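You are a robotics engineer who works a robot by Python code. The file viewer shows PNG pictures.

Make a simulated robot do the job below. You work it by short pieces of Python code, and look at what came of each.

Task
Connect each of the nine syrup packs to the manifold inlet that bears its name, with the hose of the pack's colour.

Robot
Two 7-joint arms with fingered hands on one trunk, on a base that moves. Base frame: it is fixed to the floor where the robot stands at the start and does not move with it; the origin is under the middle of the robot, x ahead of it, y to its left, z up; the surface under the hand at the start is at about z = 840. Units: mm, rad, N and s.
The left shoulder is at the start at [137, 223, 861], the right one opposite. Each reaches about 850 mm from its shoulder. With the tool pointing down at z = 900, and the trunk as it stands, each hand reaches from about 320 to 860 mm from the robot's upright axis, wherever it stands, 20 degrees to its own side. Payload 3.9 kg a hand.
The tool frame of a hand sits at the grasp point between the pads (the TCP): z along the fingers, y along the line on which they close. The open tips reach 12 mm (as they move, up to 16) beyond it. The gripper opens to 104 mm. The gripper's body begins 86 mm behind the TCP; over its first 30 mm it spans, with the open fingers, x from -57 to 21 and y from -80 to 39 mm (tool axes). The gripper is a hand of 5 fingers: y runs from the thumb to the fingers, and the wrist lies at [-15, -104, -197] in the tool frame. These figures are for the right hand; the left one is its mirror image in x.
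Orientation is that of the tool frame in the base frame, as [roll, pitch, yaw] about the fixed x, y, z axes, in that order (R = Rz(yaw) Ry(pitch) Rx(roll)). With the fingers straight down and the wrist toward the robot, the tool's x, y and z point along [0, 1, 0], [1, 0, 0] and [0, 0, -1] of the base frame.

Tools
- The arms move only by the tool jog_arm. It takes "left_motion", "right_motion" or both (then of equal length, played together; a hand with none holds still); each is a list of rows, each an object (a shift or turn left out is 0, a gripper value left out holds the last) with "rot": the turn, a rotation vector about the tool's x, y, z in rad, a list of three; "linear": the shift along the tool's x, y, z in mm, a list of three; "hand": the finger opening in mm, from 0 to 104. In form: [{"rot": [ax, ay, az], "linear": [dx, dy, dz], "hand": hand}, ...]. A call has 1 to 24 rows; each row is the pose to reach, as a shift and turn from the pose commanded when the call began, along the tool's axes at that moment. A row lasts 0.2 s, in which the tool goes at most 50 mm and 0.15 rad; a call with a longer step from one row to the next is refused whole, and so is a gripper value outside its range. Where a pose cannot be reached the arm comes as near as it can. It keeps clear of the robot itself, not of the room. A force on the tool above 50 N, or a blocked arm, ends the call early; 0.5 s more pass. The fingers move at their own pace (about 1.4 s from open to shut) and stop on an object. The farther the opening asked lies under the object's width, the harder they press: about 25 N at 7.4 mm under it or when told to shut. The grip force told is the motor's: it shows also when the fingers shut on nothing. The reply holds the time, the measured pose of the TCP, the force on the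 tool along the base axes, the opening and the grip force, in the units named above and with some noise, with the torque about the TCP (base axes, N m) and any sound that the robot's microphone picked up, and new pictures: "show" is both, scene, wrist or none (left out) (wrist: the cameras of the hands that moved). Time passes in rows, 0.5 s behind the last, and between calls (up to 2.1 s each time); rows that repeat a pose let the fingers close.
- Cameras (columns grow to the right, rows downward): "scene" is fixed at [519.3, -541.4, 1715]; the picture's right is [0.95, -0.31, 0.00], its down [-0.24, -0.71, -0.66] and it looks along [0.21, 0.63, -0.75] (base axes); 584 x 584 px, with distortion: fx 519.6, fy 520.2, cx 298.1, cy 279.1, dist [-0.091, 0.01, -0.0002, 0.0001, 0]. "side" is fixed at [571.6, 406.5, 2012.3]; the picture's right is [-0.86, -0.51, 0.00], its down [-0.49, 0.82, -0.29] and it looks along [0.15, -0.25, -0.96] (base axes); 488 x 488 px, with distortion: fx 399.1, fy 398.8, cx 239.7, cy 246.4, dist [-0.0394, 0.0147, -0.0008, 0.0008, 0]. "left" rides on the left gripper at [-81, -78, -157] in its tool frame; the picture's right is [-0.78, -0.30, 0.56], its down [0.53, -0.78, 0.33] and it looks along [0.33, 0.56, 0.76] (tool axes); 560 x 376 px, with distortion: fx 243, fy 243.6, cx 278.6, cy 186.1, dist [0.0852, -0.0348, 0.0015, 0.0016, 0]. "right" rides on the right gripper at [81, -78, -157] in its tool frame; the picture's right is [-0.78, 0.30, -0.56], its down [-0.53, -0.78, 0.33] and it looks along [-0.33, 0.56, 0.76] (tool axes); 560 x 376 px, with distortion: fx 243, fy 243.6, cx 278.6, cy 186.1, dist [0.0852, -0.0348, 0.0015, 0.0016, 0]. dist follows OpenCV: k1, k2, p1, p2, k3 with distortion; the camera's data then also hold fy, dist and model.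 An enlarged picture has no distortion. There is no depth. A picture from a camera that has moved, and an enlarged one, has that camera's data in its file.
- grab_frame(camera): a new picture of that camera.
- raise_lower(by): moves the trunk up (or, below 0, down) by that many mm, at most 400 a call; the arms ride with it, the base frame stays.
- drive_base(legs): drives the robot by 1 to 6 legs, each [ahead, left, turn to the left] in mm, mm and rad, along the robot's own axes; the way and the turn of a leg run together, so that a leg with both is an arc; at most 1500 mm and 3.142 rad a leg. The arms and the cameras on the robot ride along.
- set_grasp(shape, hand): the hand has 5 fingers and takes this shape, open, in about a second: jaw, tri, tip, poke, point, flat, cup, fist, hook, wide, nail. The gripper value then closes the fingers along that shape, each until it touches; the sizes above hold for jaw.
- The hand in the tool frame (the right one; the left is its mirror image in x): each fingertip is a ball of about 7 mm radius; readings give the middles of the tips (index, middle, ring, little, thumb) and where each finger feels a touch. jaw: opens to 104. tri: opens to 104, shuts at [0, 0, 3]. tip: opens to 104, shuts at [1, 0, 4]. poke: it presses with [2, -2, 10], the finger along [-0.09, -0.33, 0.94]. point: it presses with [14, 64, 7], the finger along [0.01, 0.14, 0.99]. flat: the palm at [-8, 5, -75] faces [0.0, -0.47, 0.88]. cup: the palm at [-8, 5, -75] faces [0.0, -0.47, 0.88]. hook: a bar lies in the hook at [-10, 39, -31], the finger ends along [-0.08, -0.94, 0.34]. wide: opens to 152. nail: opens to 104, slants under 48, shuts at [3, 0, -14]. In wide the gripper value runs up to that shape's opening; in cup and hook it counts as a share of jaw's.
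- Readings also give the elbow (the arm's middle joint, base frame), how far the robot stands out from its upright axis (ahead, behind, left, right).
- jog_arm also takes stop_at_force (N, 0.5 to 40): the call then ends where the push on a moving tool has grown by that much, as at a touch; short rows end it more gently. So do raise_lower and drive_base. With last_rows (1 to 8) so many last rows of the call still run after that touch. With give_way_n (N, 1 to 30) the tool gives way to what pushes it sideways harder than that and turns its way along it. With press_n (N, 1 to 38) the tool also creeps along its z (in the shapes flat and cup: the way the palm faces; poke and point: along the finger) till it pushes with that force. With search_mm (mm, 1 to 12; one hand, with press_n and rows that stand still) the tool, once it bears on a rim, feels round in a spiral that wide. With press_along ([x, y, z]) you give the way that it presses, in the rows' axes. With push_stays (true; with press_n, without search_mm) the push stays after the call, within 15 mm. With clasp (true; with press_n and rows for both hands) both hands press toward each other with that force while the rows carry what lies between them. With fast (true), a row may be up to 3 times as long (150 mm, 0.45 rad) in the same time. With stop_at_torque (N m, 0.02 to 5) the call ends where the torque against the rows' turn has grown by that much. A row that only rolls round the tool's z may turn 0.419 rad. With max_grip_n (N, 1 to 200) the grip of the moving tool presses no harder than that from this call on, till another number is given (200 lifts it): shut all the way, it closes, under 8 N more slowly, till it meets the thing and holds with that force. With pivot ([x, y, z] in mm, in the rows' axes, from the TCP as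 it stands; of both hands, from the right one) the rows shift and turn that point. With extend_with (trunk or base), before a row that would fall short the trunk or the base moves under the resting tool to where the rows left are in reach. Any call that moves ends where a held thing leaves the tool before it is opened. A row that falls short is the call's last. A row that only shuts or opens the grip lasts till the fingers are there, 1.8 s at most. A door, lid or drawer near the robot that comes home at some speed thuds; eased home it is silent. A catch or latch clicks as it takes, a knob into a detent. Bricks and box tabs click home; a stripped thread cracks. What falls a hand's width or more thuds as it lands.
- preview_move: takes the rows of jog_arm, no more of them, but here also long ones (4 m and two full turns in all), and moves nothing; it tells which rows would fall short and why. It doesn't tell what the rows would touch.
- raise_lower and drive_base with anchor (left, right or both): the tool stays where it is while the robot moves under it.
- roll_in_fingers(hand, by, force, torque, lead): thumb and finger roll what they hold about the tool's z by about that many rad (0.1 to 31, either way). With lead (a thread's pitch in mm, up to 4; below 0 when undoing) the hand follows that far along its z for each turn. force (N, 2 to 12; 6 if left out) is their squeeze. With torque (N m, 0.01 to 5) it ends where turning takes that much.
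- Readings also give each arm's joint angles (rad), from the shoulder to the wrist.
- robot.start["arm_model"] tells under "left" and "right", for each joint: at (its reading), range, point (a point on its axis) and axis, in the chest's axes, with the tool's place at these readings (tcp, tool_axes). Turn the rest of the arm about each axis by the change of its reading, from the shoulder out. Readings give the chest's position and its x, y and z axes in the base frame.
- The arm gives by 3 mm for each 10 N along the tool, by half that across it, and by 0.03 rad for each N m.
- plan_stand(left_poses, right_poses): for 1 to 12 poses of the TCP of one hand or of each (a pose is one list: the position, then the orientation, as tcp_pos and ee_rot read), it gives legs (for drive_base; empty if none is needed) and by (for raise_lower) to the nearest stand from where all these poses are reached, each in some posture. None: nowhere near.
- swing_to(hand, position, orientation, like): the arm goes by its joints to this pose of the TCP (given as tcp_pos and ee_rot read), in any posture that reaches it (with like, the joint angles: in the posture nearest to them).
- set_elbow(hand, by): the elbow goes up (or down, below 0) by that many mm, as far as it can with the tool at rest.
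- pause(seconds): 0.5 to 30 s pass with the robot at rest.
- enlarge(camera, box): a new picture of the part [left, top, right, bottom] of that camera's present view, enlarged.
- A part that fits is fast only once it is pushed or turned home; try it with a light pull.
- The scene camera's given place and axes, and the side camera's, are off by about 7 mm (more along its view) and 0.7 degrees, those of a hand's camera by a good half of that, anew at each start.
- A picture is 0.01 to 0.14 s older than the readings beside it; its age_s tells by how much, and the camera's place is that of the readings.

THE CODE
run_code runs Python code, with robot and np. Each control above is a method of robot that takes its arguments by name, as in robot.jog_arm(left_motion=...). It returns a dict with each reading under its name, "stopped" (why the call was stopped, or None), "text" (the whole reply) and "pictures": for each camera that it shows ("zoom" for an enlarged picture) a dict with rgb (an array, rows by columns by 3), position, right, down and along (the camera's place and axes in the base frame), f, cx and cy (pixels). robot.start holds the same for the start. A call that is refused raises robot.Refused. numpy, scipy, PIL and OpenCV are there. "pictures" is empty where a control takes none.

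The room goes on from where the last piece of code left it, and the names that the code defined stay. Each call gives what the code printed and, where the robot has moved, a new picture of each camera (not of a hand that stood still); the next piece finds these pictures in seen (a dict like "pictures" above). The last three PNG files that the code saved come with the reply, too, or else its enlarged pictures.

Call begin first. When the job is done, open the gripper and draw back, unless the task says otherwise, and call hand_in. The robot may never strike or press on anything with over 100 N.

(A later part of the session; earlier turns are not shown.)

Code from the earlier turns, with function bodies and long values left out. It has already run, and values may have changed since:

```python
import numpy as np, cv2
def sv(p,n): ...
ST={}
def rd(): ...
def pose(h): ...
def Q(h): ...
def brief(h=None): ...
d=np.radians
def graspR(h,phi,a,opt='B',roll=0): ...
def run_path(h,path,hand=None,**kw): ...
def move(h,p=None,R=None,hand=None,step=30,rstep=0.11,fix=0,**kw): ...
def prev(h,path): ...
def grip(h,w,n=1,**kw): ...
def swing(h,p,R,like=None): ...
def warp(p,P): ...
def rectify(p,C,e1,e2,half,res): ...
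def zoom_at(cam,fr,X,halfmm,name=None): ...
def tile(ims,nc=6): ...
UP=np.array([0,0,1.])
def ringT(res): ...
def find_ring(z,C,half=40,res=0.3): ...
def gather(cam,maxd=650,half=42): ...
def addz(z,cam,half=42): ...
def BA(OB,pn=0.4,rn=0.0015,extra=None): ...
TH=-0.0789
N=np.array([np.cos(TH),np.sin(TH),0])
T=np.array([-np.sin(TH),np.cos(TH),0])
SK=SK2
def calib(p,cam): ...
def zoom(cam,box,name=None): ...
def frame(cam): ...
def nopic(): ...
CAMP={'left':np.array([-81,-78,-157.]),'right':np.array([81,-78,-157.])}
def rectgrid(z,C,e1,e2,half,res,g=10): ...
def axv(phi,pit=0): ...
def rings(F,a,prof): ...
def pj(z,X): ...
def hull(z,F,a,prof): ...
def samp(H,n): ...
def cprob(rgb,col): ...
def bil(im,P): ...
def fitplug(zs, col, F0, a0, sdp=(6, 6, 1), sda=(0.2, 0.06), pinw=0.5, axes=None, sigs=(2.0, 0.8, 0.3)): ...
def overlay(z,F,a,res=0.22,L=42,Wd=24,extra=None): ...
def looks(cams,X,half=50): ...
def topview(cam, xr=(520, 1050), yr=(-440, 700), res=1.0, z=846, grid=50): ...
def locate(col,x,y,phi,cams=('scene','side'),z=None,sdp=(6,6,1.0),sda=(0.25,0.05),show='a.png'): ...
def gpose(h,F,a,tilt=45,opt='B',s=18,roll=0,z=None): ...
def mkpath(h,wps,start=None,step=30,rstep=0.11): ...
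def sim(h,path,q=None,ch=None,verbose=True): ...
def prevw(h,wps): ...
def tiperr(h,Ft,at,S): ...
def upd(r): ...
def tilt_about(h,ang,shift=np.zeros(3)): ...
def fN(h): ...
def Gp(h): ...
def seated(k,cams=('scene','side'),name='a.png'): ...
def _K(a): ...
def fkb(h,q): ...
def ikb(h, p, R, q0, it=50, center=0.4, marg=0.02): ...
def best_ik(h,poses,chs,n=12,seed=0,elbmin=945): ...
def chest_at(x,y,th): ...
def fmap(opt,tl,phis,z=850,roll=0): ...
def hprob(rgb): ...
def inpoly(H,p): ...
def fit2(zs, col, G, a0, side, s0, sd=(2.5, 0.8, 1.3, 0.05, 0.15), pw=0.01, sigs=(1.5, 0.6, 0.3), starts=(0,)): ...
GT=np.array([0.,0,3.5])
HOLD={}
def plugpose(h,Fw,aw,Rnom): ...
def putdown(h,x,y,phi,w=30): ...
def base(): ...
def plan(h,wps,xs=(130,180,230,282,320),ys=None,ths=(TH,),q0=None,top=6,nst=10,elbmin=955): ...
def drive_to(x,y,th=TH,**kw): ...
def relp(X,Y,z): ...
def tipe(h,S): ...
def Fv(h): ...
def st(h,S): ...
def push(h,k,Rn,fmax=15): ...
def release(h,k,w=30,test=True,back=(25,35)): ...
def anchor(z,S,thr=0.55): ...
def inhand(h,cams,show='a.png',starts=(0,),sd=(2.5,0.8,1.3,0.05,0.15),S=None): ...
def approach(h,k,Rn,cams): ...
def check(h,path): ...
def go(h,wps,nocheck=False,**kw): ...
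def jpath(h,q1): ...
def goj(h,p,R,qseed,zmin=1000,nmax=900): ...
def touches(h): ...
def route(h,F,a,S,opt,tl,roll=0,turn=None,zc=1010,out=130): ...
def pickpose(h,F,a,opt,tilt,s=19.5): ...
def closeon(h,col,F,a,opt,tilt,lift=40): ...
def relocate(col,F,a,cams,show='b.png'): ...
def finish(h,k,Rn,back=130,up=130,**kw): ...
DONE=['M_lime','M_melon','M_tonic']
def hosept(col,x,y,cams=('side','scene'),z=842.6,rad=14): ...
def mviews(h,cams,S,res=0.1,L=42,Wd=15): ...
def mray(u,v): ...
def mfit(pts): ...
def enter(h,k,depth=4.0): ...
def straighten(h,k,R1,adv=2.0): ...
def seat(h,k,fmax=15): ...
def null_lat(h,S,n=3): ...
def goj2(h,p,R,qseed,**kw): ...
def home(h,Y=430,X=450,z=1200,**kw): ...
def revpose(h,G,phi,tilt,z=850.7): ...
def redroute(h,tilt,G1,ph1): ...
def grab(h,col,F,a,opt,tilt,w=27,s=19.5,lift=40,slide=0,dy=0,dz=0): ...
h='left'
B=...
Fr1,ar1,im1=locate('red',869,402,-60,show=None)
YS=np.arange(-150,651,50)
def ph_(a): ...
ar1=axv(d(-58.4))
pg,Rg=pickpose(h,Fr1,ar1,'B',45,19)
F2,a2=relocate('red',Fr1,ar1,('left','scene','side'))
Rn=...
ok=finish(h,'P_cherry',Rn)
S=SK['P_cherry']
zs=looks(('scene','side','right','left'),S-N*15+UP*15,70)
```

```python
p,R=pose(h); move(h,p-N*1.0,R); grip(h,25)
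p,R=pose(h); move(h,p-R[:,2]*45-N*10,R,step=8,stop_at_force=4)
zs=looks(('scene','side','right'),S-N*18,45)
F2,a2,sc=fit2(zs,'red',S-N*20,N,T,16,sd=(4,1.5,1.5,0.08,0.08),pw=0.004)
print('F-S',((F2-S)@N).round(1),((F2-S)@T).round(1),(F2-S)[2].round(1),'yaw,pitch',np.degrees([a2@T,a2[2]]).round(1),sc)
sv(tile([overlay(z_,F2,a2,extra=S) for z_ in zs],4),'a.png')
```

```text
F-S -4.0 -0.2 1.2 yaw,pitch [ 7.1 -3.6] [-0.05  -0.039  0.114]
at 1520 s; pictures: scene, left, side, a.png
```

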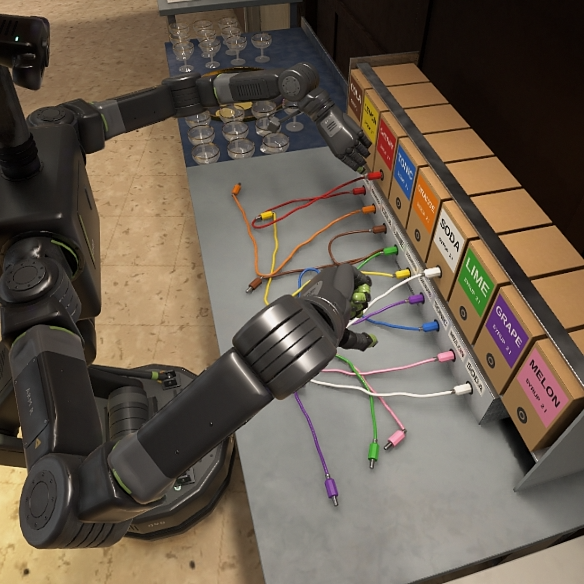

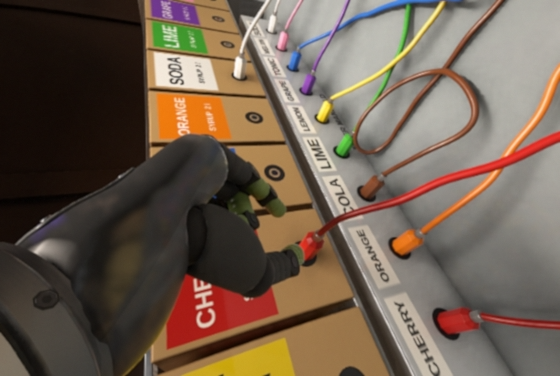

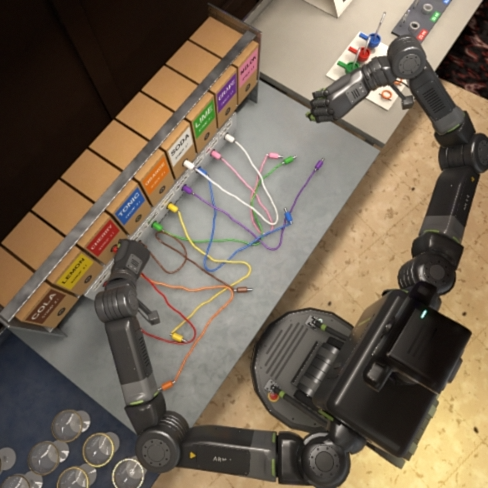

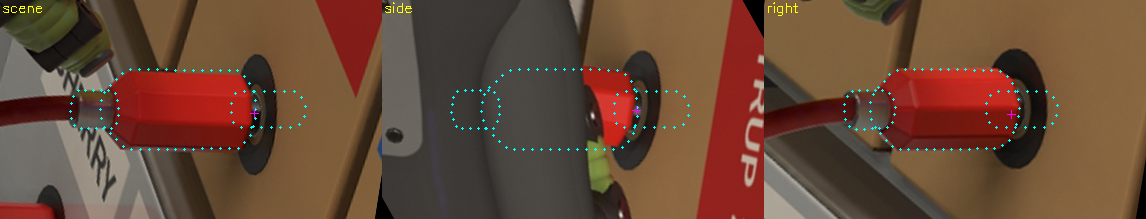

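```python
def regrip(h,k,col,Rn,gap=4,s=21,opt='B',tilt=45,dT=0,dz=0):
    S=SK[k]; G=S-N*(gap+s)+T*dT+UP*dz; pg=G-Rn@GT
    move(h,pg-Rn[:,2]*30,Rn,stop_at_force=4,fix=1)
    move(h,pg,Rn,step=5,stop_at_force=3,fix=2); rd(); print('err',(pose(h)[0]-pg).round(1),Fv(h),touches(h))
    grip(h,0,3); p,R=pose(h); at=R.T@N
    HOLD[h]=dict(col=col,Ft=GT+at*((S-N*gap-(p+R@GT))@N),at=at,opt=opt,tilt=tilt); st(h,S); print(touches(h))
regrip(h,'P_cherry','red',graspR(h,TH,d(46)),tilt=46)
ok=seat(h,'P_cherry')
```

```text
err [ 1.1  0.9 -1. ] [ 0.54   0.143 -0.05 ] []
  tip [11.   0.8 -1.4] [0. 0.] F [ 0.3 -0.2  0. ] w 10.5 g 24.9 
[[-1.5, 8.4, 3.5], [-0.5, -8.6, 2.3]]
  tip [11.4 -0.4 -1.6] [-0.1 -0.1] F [-6.1 -0.3  0.2] w 11.0 g 25.1 
  tip [14.6 -0.3 -1.3] [-0.3 -0.2] F [-9.6 -0.6 -0.3] w 11.1 g 25.5 
  tip [16.5 -0.8 -0.8] [-0.4 -0.2] F [-14.6   0.2  -0.6] w 10.9 g 25.2 snap
snap True
at 1531 s; pictures: scene, left, side
```

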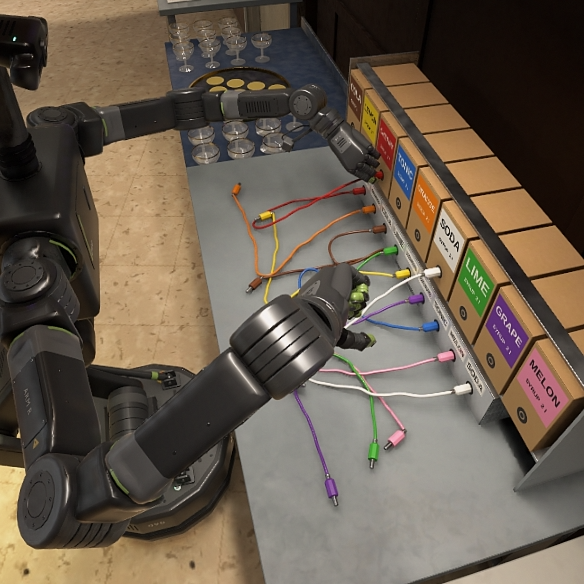

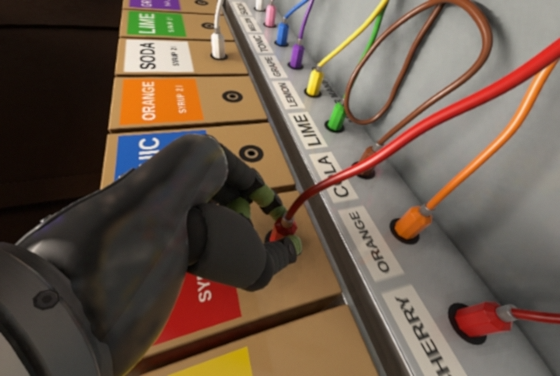

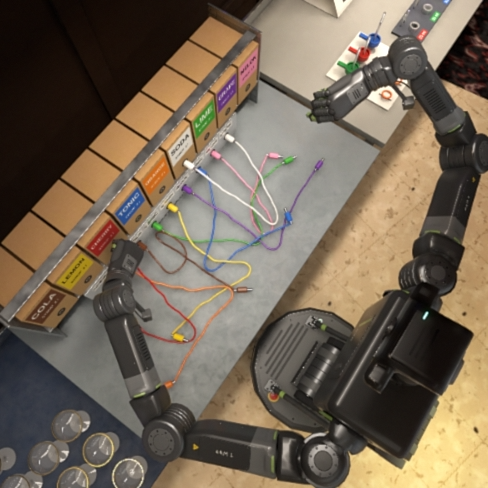

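```python
release(h,'P_cherry'); DONE.append('P_cherry')
p,R=pose(h); go(h,[(p-N*130+UP*80,R)])
home('left',Y=520,X=330,z=1180)
drive_to(285,50)
seated('P_cherry',name='c.png')
sv(topview('side',(560,1050),(50,720),0.6),'a.png'); sv(topview('scene',(560,1050),(50,720),0.6),'b.png')
```

```text
pull test
  tip [13.2 -0.7 -0.1] [-0.3  0.3] F [3.4 0.2 0.1] w 10.9 g 25.2 
jpath min z 1105 max N 800
left q [ 1.55  1.83 -0.93  1.58  2.4  -1.53 -1.86]
base [284.6    54.9    -0.063] None
at 1547 s; pictures: scene, right, left, side, c.png, a.png, b.png
```

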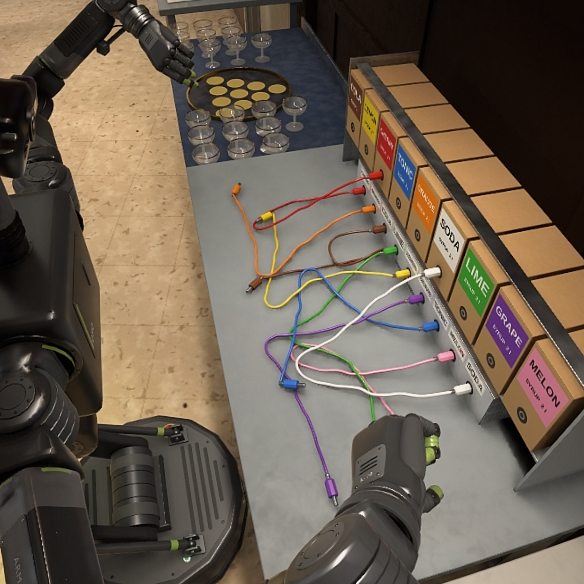

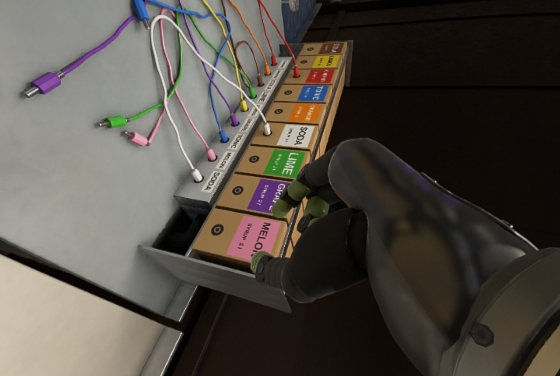

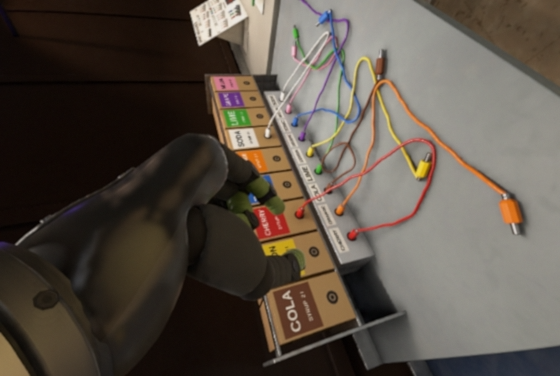

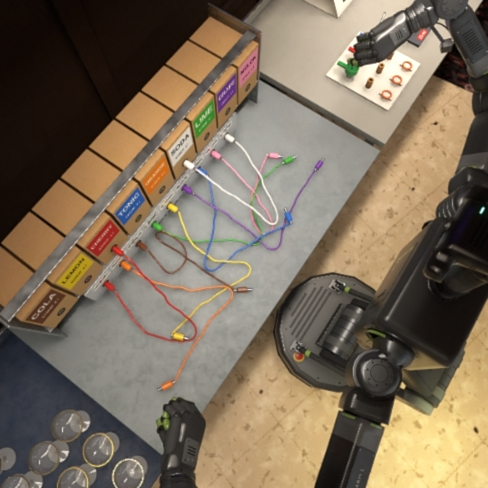

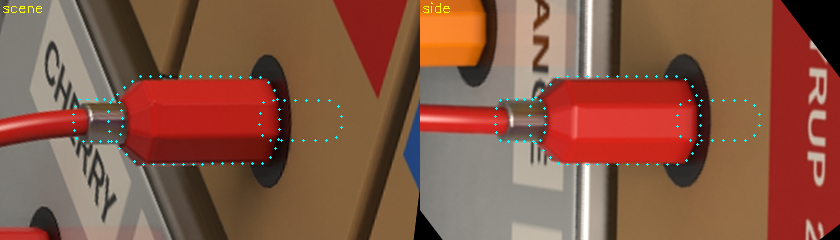

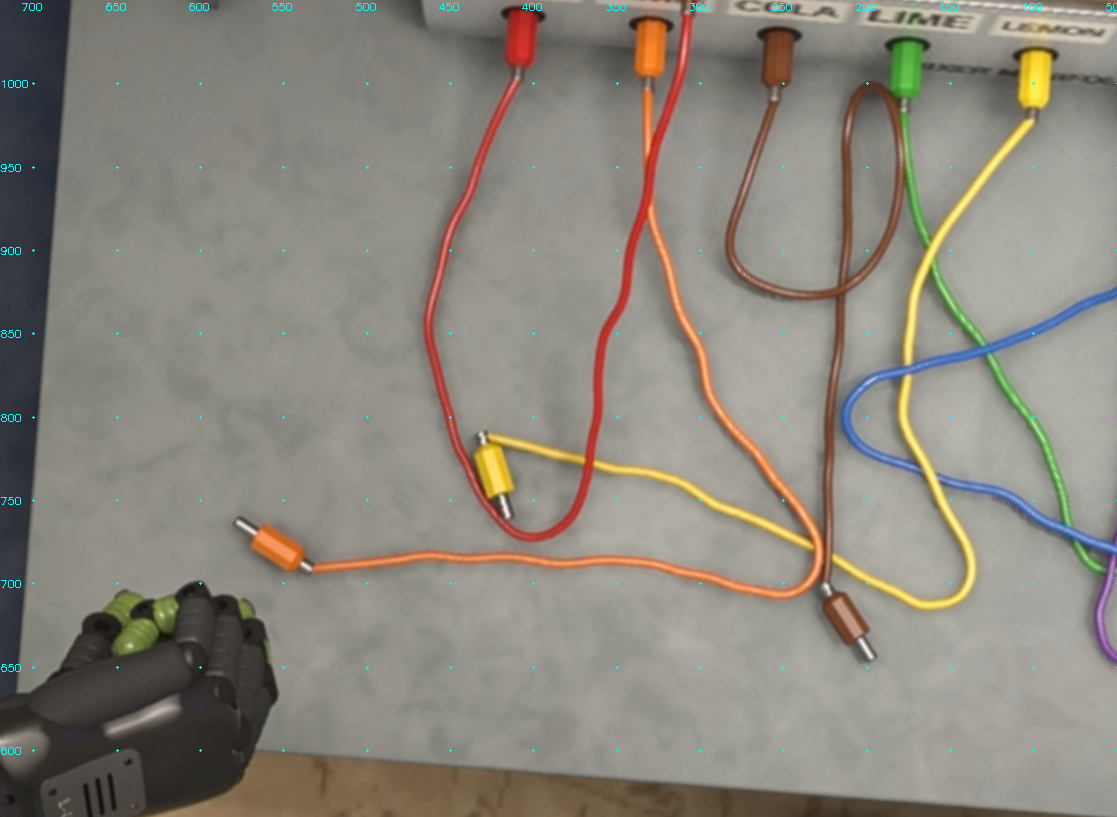

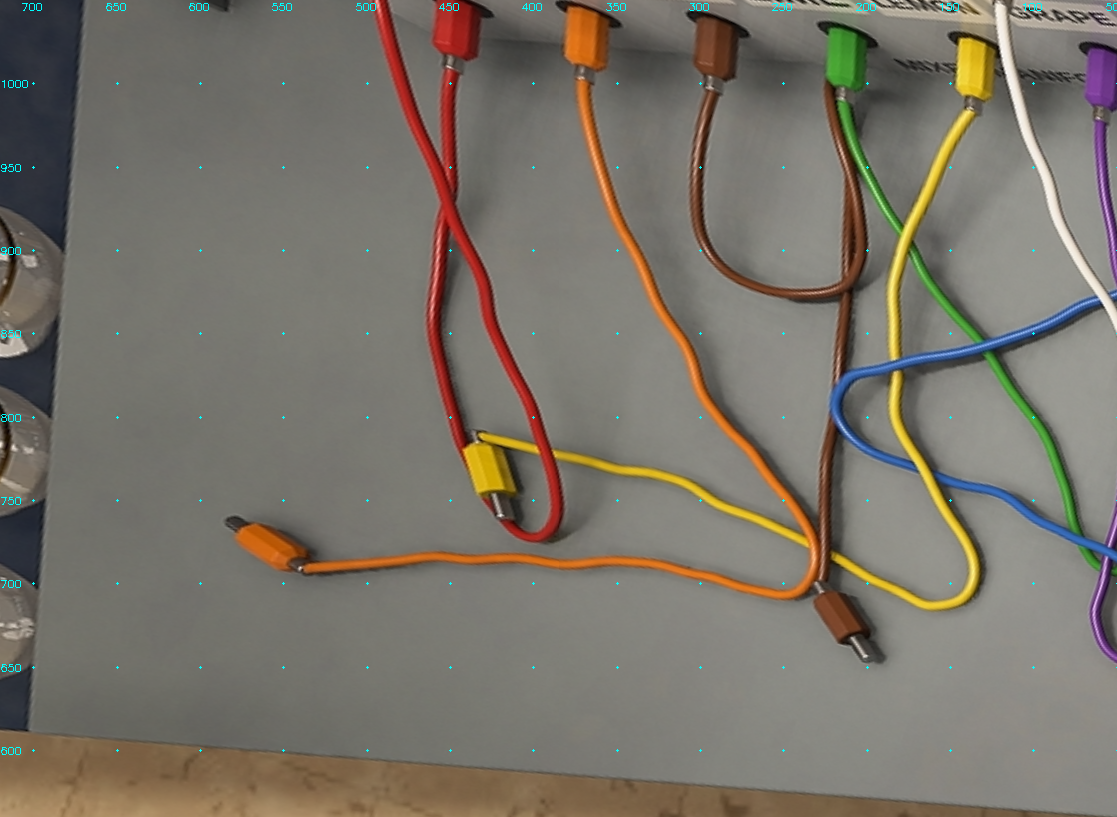

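```python
Fy,ay,ims=locate('yellow',768,424,198)
b=base(); one=dict(xs=(b[0],),ys=(b[1],),ths=(b[2],),top=1,nst=30)
_,q0=plan('left',route('left',Fy,ay,SK['P_lemon'],'A',36,25),**one)
pg,Rg=pickpose(h,Fy,ay,'A',36,18)
print((pg+Rg@CAMP[h]).round(0),(pg+Rg@np.array([15,-104,-197])).round(0))
plan('left',route('left',Fy,ay,SK['P_lemon'],'A',36,25),ys=YS,top=3)
```

```text
yellow F [752.666 419.73  847.085] C [767.918 424.566 847.172] phi -162.4 pit -0.3 [0.689 0.688]
[284.6   54.9   -0.06] m 0.02 [ 1.51  0.86 -1.52  0.63  2.33 -1.89 -1.13] -> [ 1.74  0.79 -1.56  1.05  1.19 -1.26  2.19]
[ 774.  508. 1028.] [ 862.  564. 1004.]
[320.   150.    -0.08] m 0.28 [ 1.46  1.04 -1.48  1.24  2.37 -1.57 -0.82] -> [ 1.7   0.8  -1.49  1.37  1.08 -1.43  2.48]
[282.   200.    -0.08] m 0.28 [ 1.31  0.84 -1.15  1.11  2.17 -1.65 -0.7 ] -> [ 1.71  0.6  -1.51  1.15  1.07 -1.41  2.47]
[320.   200.    -0.08] m 0.22 [ 1.2   0.95 -1.06  1.33  2.16 -1.6  -0.62] -> [ 1.68  0.7  -1.46  1.37  1.04 -1.49  2.56]
[284.6   54.9   -0.06] m 0.02 [ 1.51  0.86 -1.52  0.63  2.33 -1.89 -1.13] -> [ 1.74  0.79 -1.56  1.05  1.19 -1.26  2.19]
at 1547 s; pictures: a.png
```

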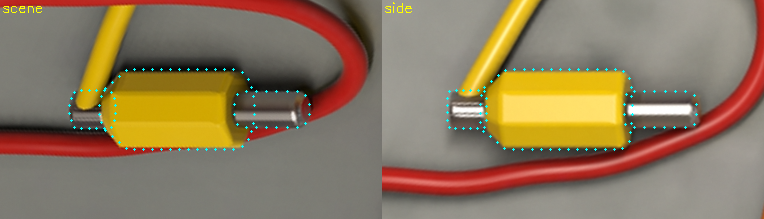

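```python
drive_to(312,160)
ay=axv(d(-162.4)); Fy[2]=847.8
pg,Rg=pickpose(h,Fy,ay,'A',36,19)
goj2(h,pg+UP*200-N*40,Rg,np.array([1.46,1.04,-1.48,1.24,2.37,-1.57,-0.82]))
grip(h,26)
go(h,[(pg+UP*40,Rg)],stop_at_force=5,fix=1)
F2,a2=relocate('yellow',Fy,ay,('left','scene','side'))
brief(h)
```

```text
base [312.8   158.9    -0.067] None
jpath min z 1054 max N 697
left q [ 1.41  1.07 -1.08  1.39  2.31 -1.76 -0.49]
yellow moved [-0.1 -0.  -0.9] C [767.9 424.6 846.9] phi -162.5 pit 0.1 [0.05 0.22 0.19]
left p [774.5, 424.5, 893.7] rot [3.138, 0.627, 0.305] F [0.5, 0.3, -0.1] w 28.2 g 0.1 q [1.223, 0.929, -1.213, 1.147, 2.206, -1.604, -0.822] elb [565.6, 617.7, 1076.6]
at 1562 s; pictures: scene, right, left, side, b.png
```

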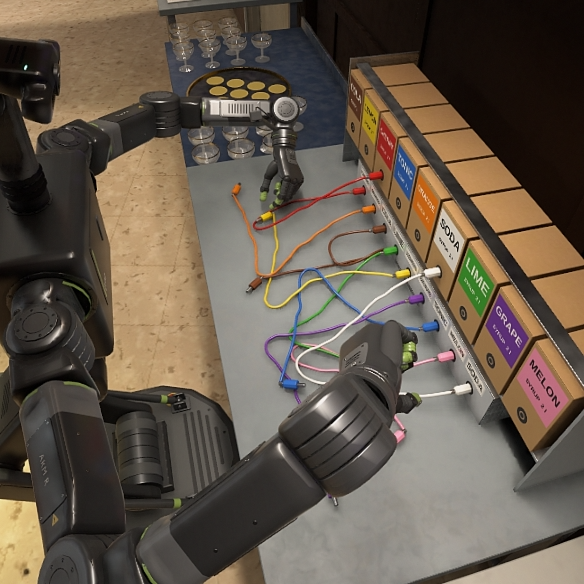

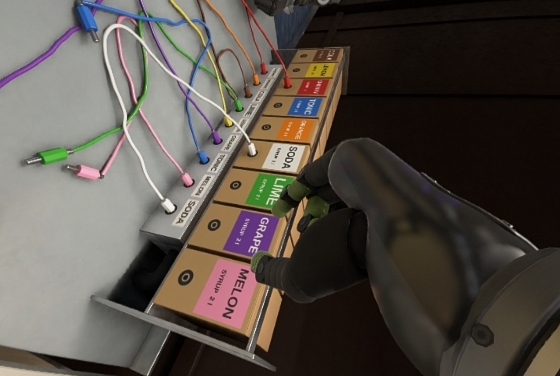

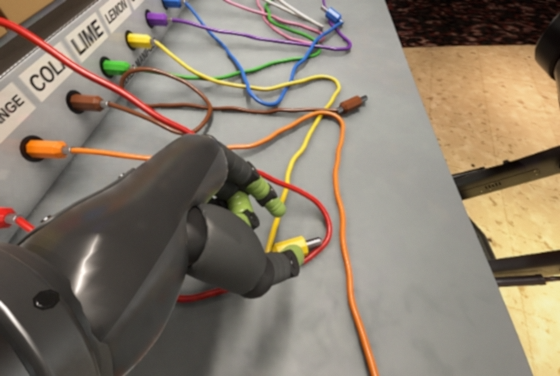

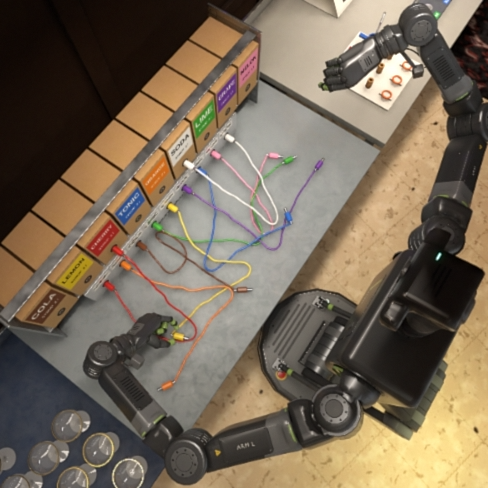

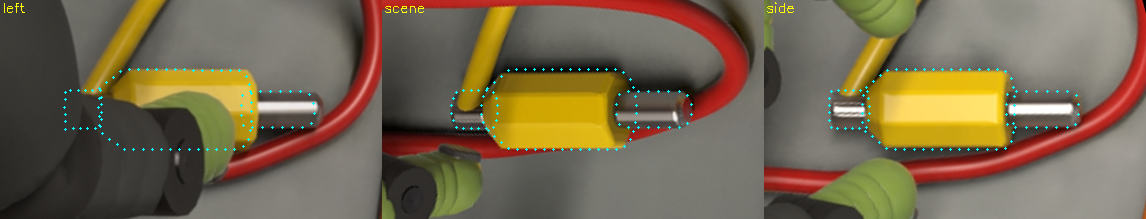

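```python
pg,Rg=pickpose(h,Fy,ay,'A',36,19)
grip(h,22)
move(h,pg+UP*20,Rg,fix=2,stop_at_force=4)
r=move(h,pg+UP*3.8,Rg,step=4,stop_at_force=3,fix=1); rd(); print((pose(h)[0]-pg).round(1),ST[h+'_wrist_force'],touches(h))
grip(h,0,4,max_grip_n=6); print(ST[h+'_gripper_width'],ST[h+'_grasp_force'],ST[h+'_wrist_force'],touches(h))
a1=axv(d(190)); F1=np.array([777,405,847.8])+a1*16
p1,R1=pickpose(h,F1,a1,'A',36,19); p,R=pose(h); p1[2]=p[2]+1
r=move(h,p1,R1,step=4,stop_at_force=4); print(ST[h+'_gripper_width'],ST[h+'_grasp_force'],ST[h+'_wrist_force'],touches(h))
grip(h,22,1,max_grip_n=200)
p,R=pose(h); move(h,p+UP*30,R,step=6)
Fy2,ay2=relocate('yellow',F1,a1,('left','scene','side'))
```

```text
[ 1.3 -0.2  4.3] [-0.2, -0.4, -0.7] []
9.4 5.0 [-0.4, -1.2, 2.5] [[1.4, 7.2, 7.0], [1.5, -7.3, 5.9]]
8.6 4.8 [0.9, 1.2, 2.8] [[1.4, 6.2, 6.7], [1.4, -6.8, 7.0]]
yellow moved [ 2.6  3.2 -0.8] C [779.6 408.2 847. ] phi -158.4 pit -0.1 [0.12 0.24 0.09]
at 1575 s; pictures: scene, left, side, b.png
```

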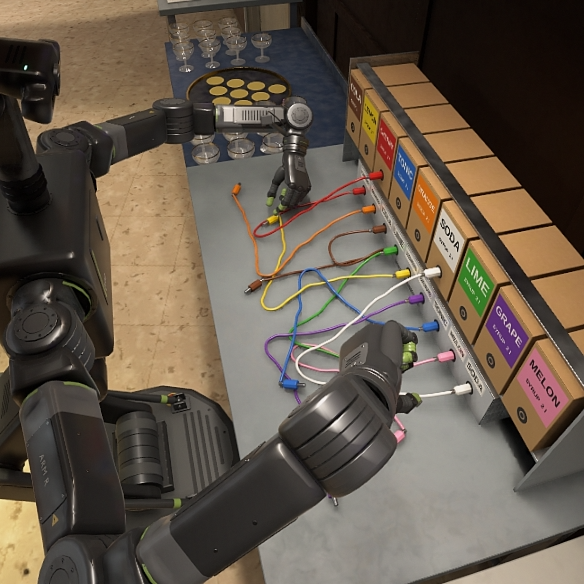

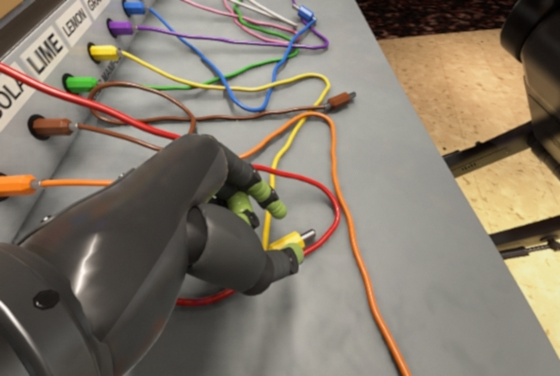

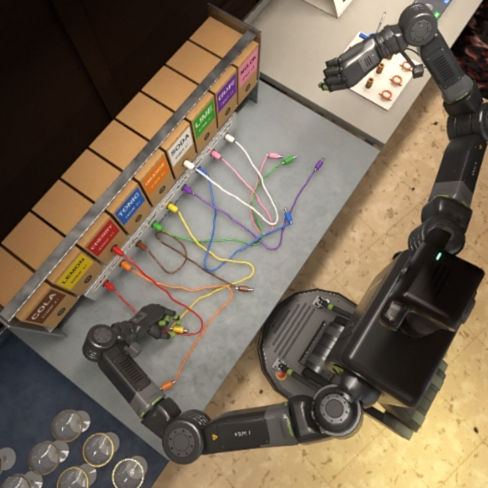

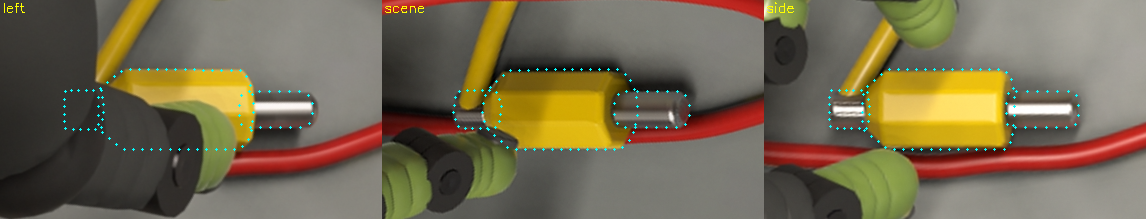

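```python
ROLL=0
def pickpose(h,F,a,opt,tilt,s=19.5):
    G=F-a*s; zc=max(850.3 if tilt>40 else 850.7,G[2]+1.5)
    R=graspR(h,np.arctan2(a[1],a[0]),d(tilt),opt,d(ROLL))
    return np.r_[G[:2],zc]-R@GT,R
Fy=Fy2.copy(); Fy[2]=847.8; ay=axv(d(-158.4))
ROLL=10
print(pickpose(h,Fy,ay,'A',36,17.5)[1][:,1])
assert pickpose(h,Fy,ay,'A',36,17.5)[1][2,1]<0
ok=grab(h,'yellow',Fy,ay,'A',36,w=22,s=17.5,lift=35,slide=10,dy=-1,dz=0.3)
ROLL=0
if ok: ims=inhand(h,('left','scene','side'),starts=(-0.12,0,0.12))
```

```text
[ 0.363 -0.916 -0.174]
STOP stopped in row 1 (left hand): the force on the tool changed by as much as was asked; the commanded pose now lies on the row's line, as far along as the tool got
at grasp [-0.1  1.3  0.5] [0.9, 0.8, 2.1] [[4.5, 19.5, 11.1]]
closed w 12.0 g 24.7 F [0.7, 0.6, 2.8] [[-0.3, 6.7, 4.1], [1.1, -10.3, 5.0]]
lifted w 12.4 g 11.5 F [0.0, 0.3, -1.0] [[0.2, 7.1, 4.6], [-0.5, -8.8, 5.4]]
inhand s 15.1 off [ 3.1 -0.6  3.7] tilt 39.9 yaw -1.9 tip [-20.   -1.6  26.4] [0.1  0.02 0.07]
at 1586 s; pictures: scene, left, side, a.png
```

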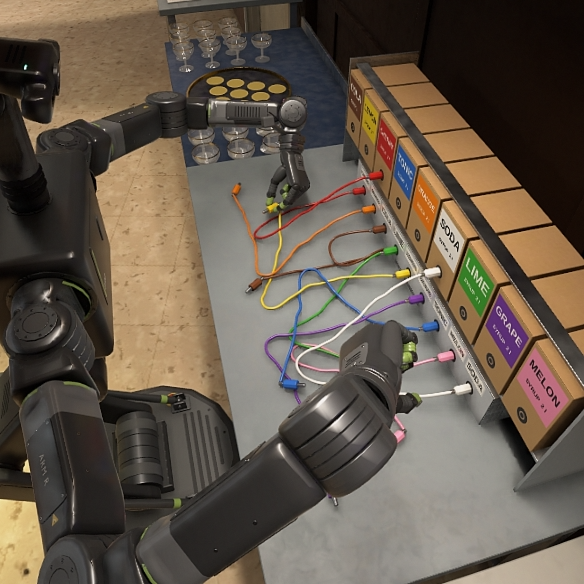

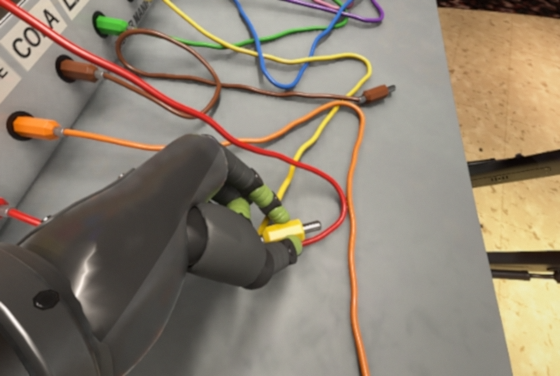

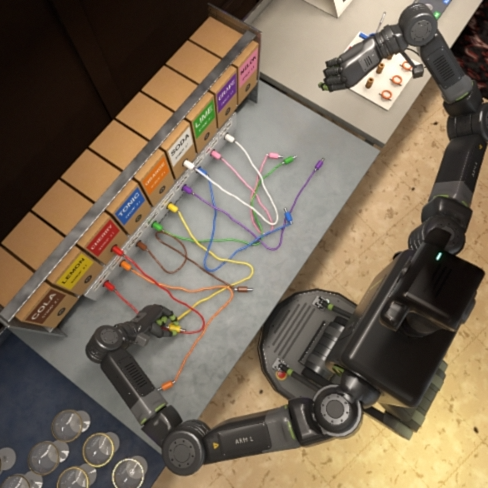

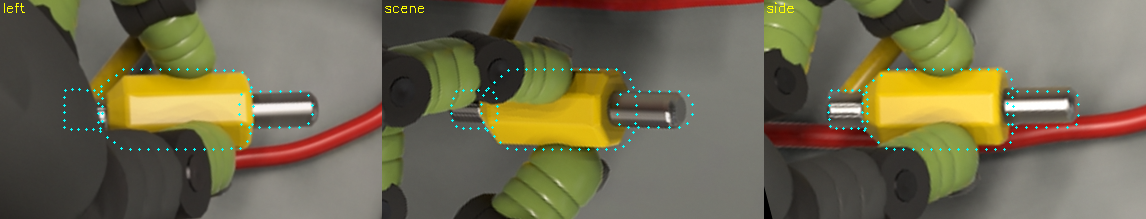

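```python
b=base(); one=dict(xs=(b[0],),ys=(b[1],),ths=(b[2],),top=1)
for x,y,ph in ((790,480,190),(780,475,200),(800,480,180)):
    a=axv(d(ph)); F=np.array([x,y,848.])+16*a
    plan('left',route('left',F,a,SK['P_lemon'],'A',36,25),q0=Q(h),**one)
p,R=pose(h); go(h,[(p+UP*15,R)],stop_at_force=5)
putdown(h,785,478,192,w=25)
Fy,ay,ims=locate('yellow',785,478,192,cams=('scene','side','left'))
```

```text
[312.8  158.7   -0.07] m 0.06 [ 1.53  0.85 -1.57  0.81  2.36 -1.83 -1.09] -> [ 1.75  0.74 -1.58  1.32  1.12 -1.39  2.49]
[312.8  158.7   -0.07] m 0.19 [ 1.41  0.99 -1.36  1.02  2.3  -1.7  -0.88] -> [ 1.71  0.74 -1.51  1.32  1.08 -1.41  2.48]
[312.8  158.7   -0.07] m -0.32 [ 1.59  0.69 -1.73  0.59  2.4  -1.97 -1.3 ] -> [ 2.54  0.38 -2.55  1.68  1.38 -0.57 -2.98]
yellow F [770.183 475.469 848.043] C [785.962 478.12  847.943] phi -170.5 pit 0.4 [0.728 0.632 0.051]
at 1596 s; pictures: scene, left, side, a.png
```

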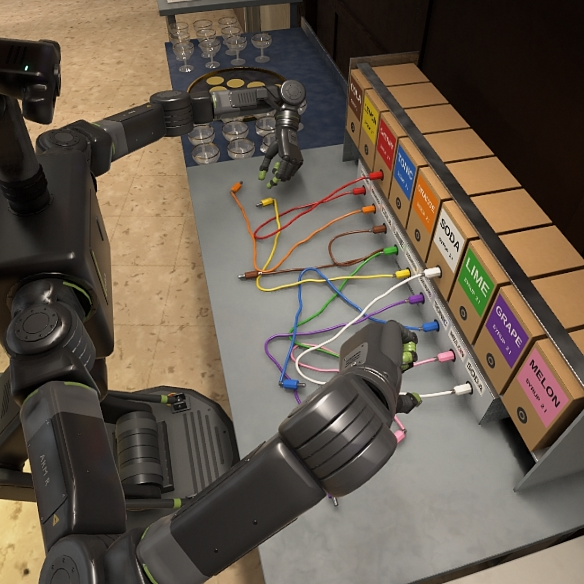

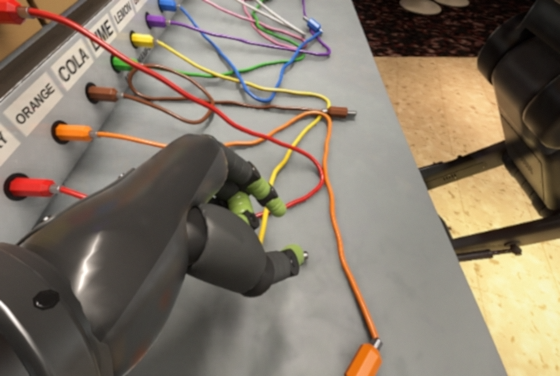

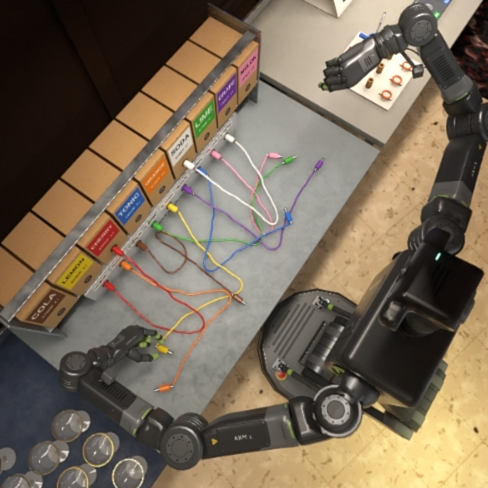

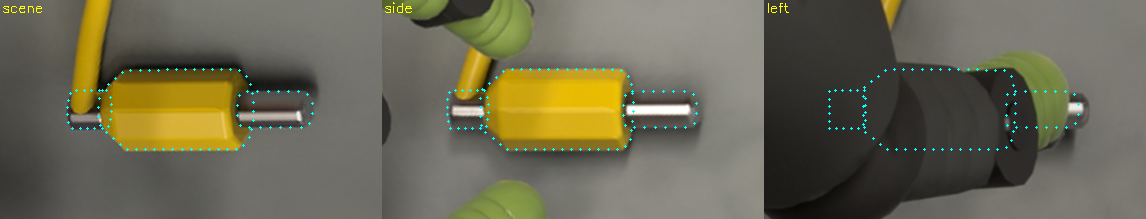

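```python
Fy[2]=847.9; ay=axv(d(-170.5)); Fy=Fy-ay*0.7
ok=grab(h,'yellow',Fy,ay,'A',34,w=24,s=19,lift=35,dy=-1)
if ok and ST[h+'_grasp_force']>20:
    ims=inhand(h,('left','scene','side'))
    A_=lambda ph,ro=0,tl=34: graspR(h,d(ph),d(tl),'A',d(ro))
    go(h,[((790,470,930),A_(-150,3)),((800,455,960),A_(-110,10)),((820,440,985),A_(-70,16))],stop_at_force=4)
    brief(h)
```

```text
at grasp [-2.2  1.4  0.3] [0.0, -0.8, -0.2] []
closed w 10.3 g 25.3 F [-0.1, -0.8, -0.1] [[-1.2, 7.9, 3.8], [-0.2, -8.6, 2.9]]
lifted w 10.3 g 25.0 F [0.3, -0.2, 0.3] [[-1.6, 7.8, 3.4], [0.2, -8.4, 3.4]]
inhand s 15.0 off [ 0.7 -0.9  0.8] tilt 37.6 yaw -3.6 tip [-23.   -2.8  22.6] [ 0.24  0.05 -0.  ]
left p [819.8, 438.1, 984.6] rot [-2.815, 0.562, 2.103] F [-1.0, 0.0, -0.7] w 10.2 g 24.8 q [1.382, 1.337, -1.244, 1.894, 1.461, -1.038, 1.251] elb [466.3, 689.4, 1137.8]
at 1613 s; pictures: scene, left, side, a.png
```

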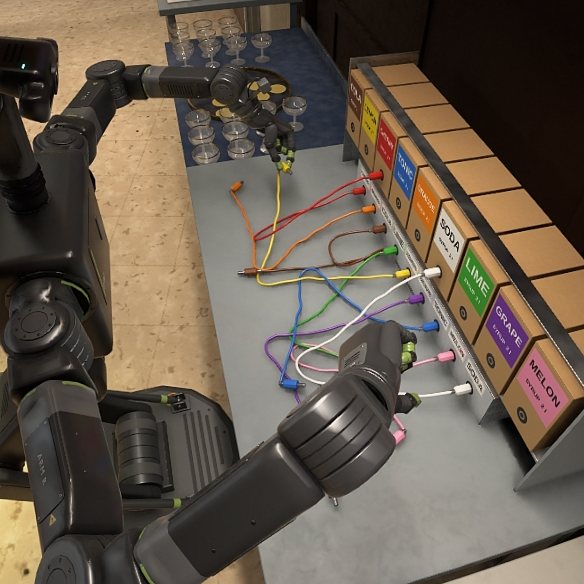

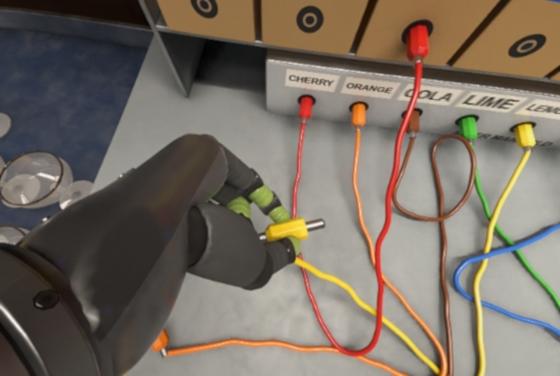

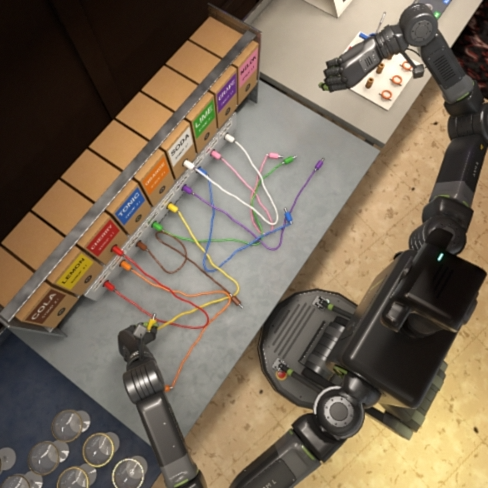

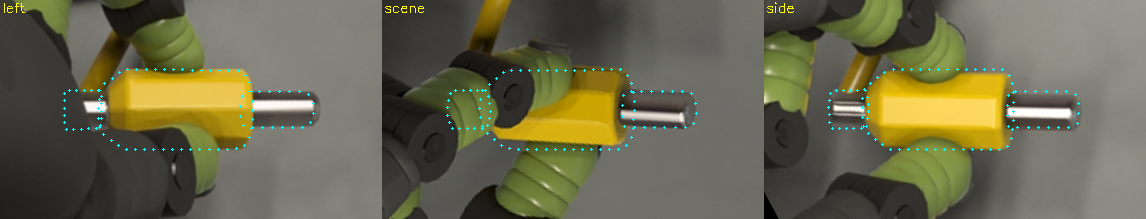

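```python
go(h,[((845,432,995),A_(-35,21)),((885,428,1000),A_(-4.5,25))],stop_at_force=4)
ims=inhand(h,('left','scene','side'),starts=(-0.2,-0.1,0,0.1),show='b.png')
Rn=graspR(h,TH,d(34),'A',d(25)); S=SK['P_lemon']
p,R=plugpose(h,S,N,Rn); c=p+R@CAMP[h]; print('cam N',c@N,'z',c[2])
ims=approach(h,'P_lemon',Rn,('left','scene','side'))
```

```text
inhand s 16.6 off [ 2.3 -0.3  3.4] tilt 33.3 yaw -5.0 tip [-24.   -3.   24.1] [0.29 0.37 0.22]
cam N 962.1940889631603 z 1193.7968607946564
anchor [('left', 2.4), ('scene', 0.4), ('side', 0.4)]
inhand s 17.2 off [1.3 0.2 2. ] tilt 33.3 yaw -3.8 tip [-25.6  -2.   23.2] [ 0.03  0.2  -0.04]
anchor [('left', 2.0), ('scene', 0.6), ('side', 0.6)]
inhand s 16.6 off [ 1.8 -1.1  2.6] tilt 32.8 yaw -4.4 tip [-24.7  -3.5  23.2] [ 0.09  0.09 -0.14]
  tip [-6.8  1.1  1. ] [0.2 0.8] F [ 0.2 -0.1 -0.4] w 9.0 g 25.3
at 1626 s; pictures: scene, left, side, b.png, a.png
```

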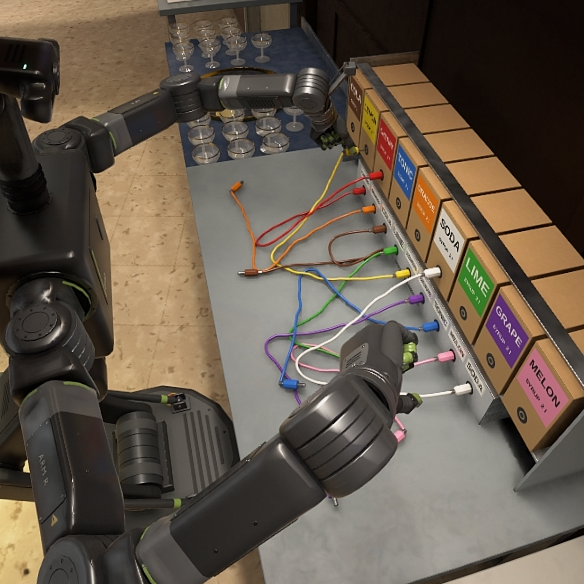

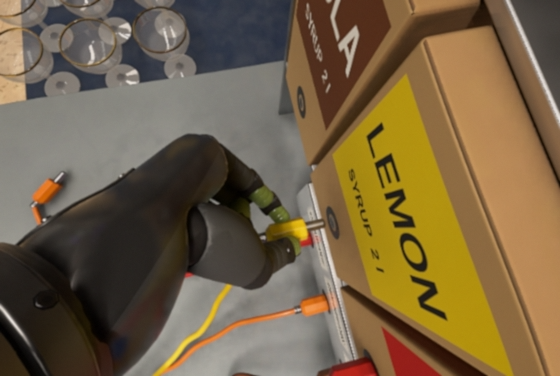

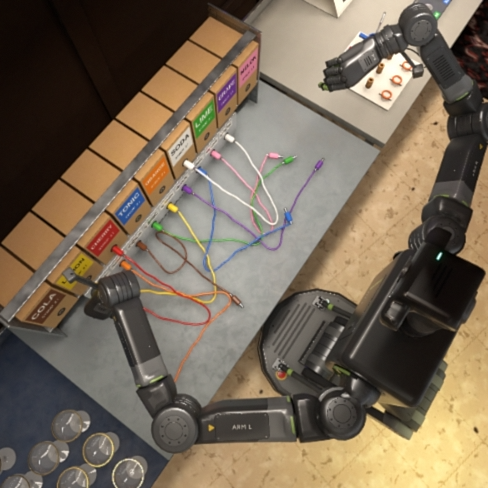

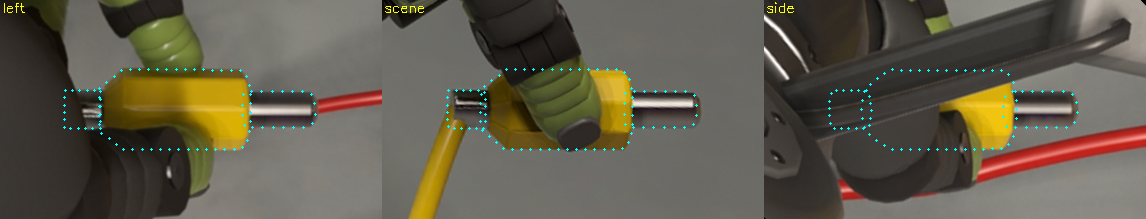

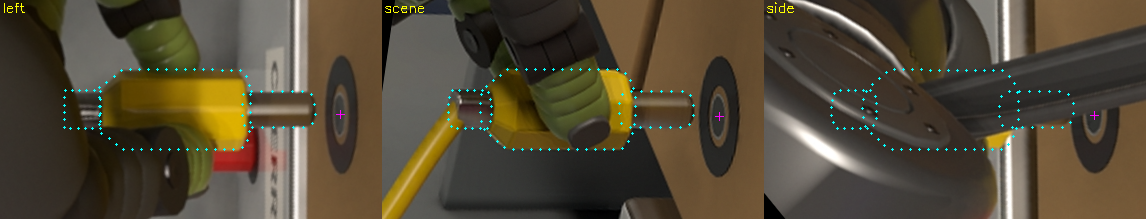

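```python
ok=finish(h,'P_lemon',Rn,up=60)
if ok:
    home('left',Y=520,X=330,z=1180)
    seated('P_lemon',name='c.png')
    sv(topview('side',(560,1050),(-120,650),0.7),'a.png')
print(DONE)
```

```text
tip [-4.  -1.4  0.9] [-0.4 -0.3] F [-0.2 -0.3 -0.4] w 9.0 g 24.7 
  tip [6.5 1.2 0.3] [-0.4 -0.3] F [-4.  -0.3  0. ] w 9.0 g 24.8 
  tip [8.8 2.2 1.6] [-0.3 -0.5] F [-7.8 -1.3 -0.2] w 9.0 g 24.6 
  tip [10.   0.4  1.8] [-0.5 -0.7] F [-12.5  -2.1  -0.9] w 9.1 g 24.9 
  tip [11.4  1.4  0.5] [-0.3 -0.8] F [-16.3  -0.7   0.6] w 9.5 g 25.0 
  tip [15.3  1.1  1.4] [-0.2 -0.8] F [-20.7  -3.2   0.1] w 9.4 g 25.1 
snap False
['M_lime', 'M_melon', 'M_tonic', 'M_lemon', 'M_grape', 'M_soda', 'P_soda', 'M_cherry', 'M_cola', 'M_orange', 'P_cherry']
at 1637 s; pictures: scene, right, left, side
```

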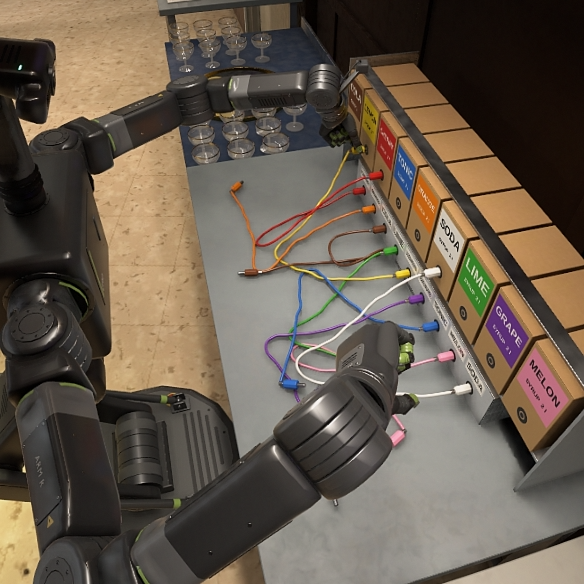

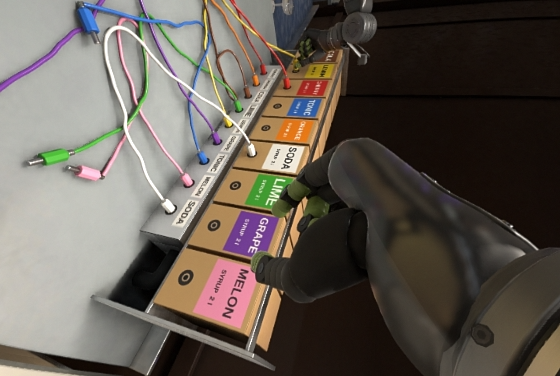

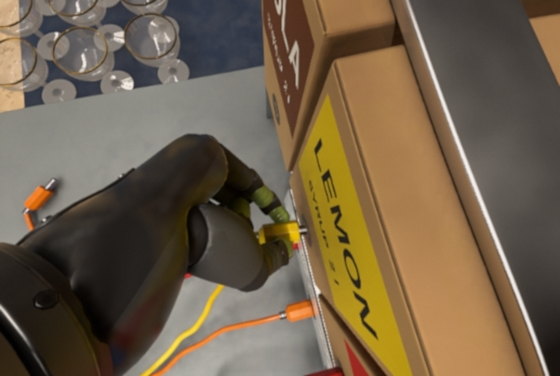

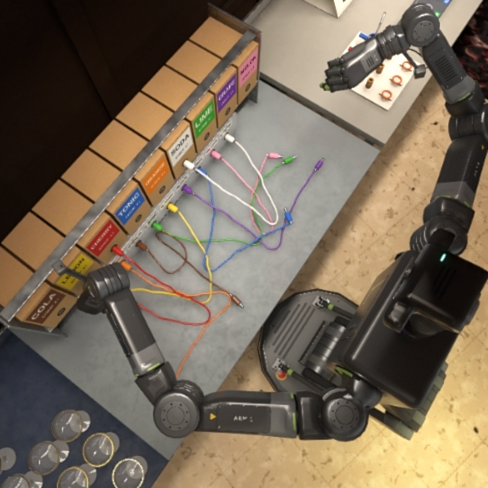

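```python
def ease(h,k,lim=-3):
    S=SK[k]; rd()
    for i in range(6):
        f=Fv(h)[0]; p,R=pose(h)
        if f>lim: break
        move(h,p-N*np.clip((-1-f)*0.25,1,4),R); rd()
    st(h,S)
def plugin(k,col,cams,gap0=6,name='a.png'):
    S=SK[k]; zs=looks(cams,S-N*16,45); zs=[anchor(z,S)[0] for z in zs]
    F2,a2,sc=fit2(zs,col,S-N*(gap0+16),N,T,16,sd=(4,1.5,1.5,0.1,0.1),pw=0.004)
    print('F-S',((F2-S)@N).round(1),((F2-S)@T).round(1),(F2-S)[2].round(1),'yaw,pitch',np.degrees([a2@T,a2[2]]).round(1),sc)
    sv(tile([overlay(z_,F2,a2,extra=S) for z_ in zs],4),name); return F2,a2
ease(h,'P_lemon')
F2,a2=plugin('P_lemon','yellow',('left','scene','right'))
print(touches(h))
```

```text
tip [14.6  1.   2.3] [-0.2 -0.3] F [-2.  -0.8  0.4] w 9.4 g 24.8 
F-S -7.2 -1.1 1.2 yaw,pitch [-3.4  0.9] [-0.17  -0.021 -0.001]
[[0.2, 8.0, 4.0], [4.7, -9.0, 2.1]]
at 1642 s; pictures: scene, right, side, a.png
```

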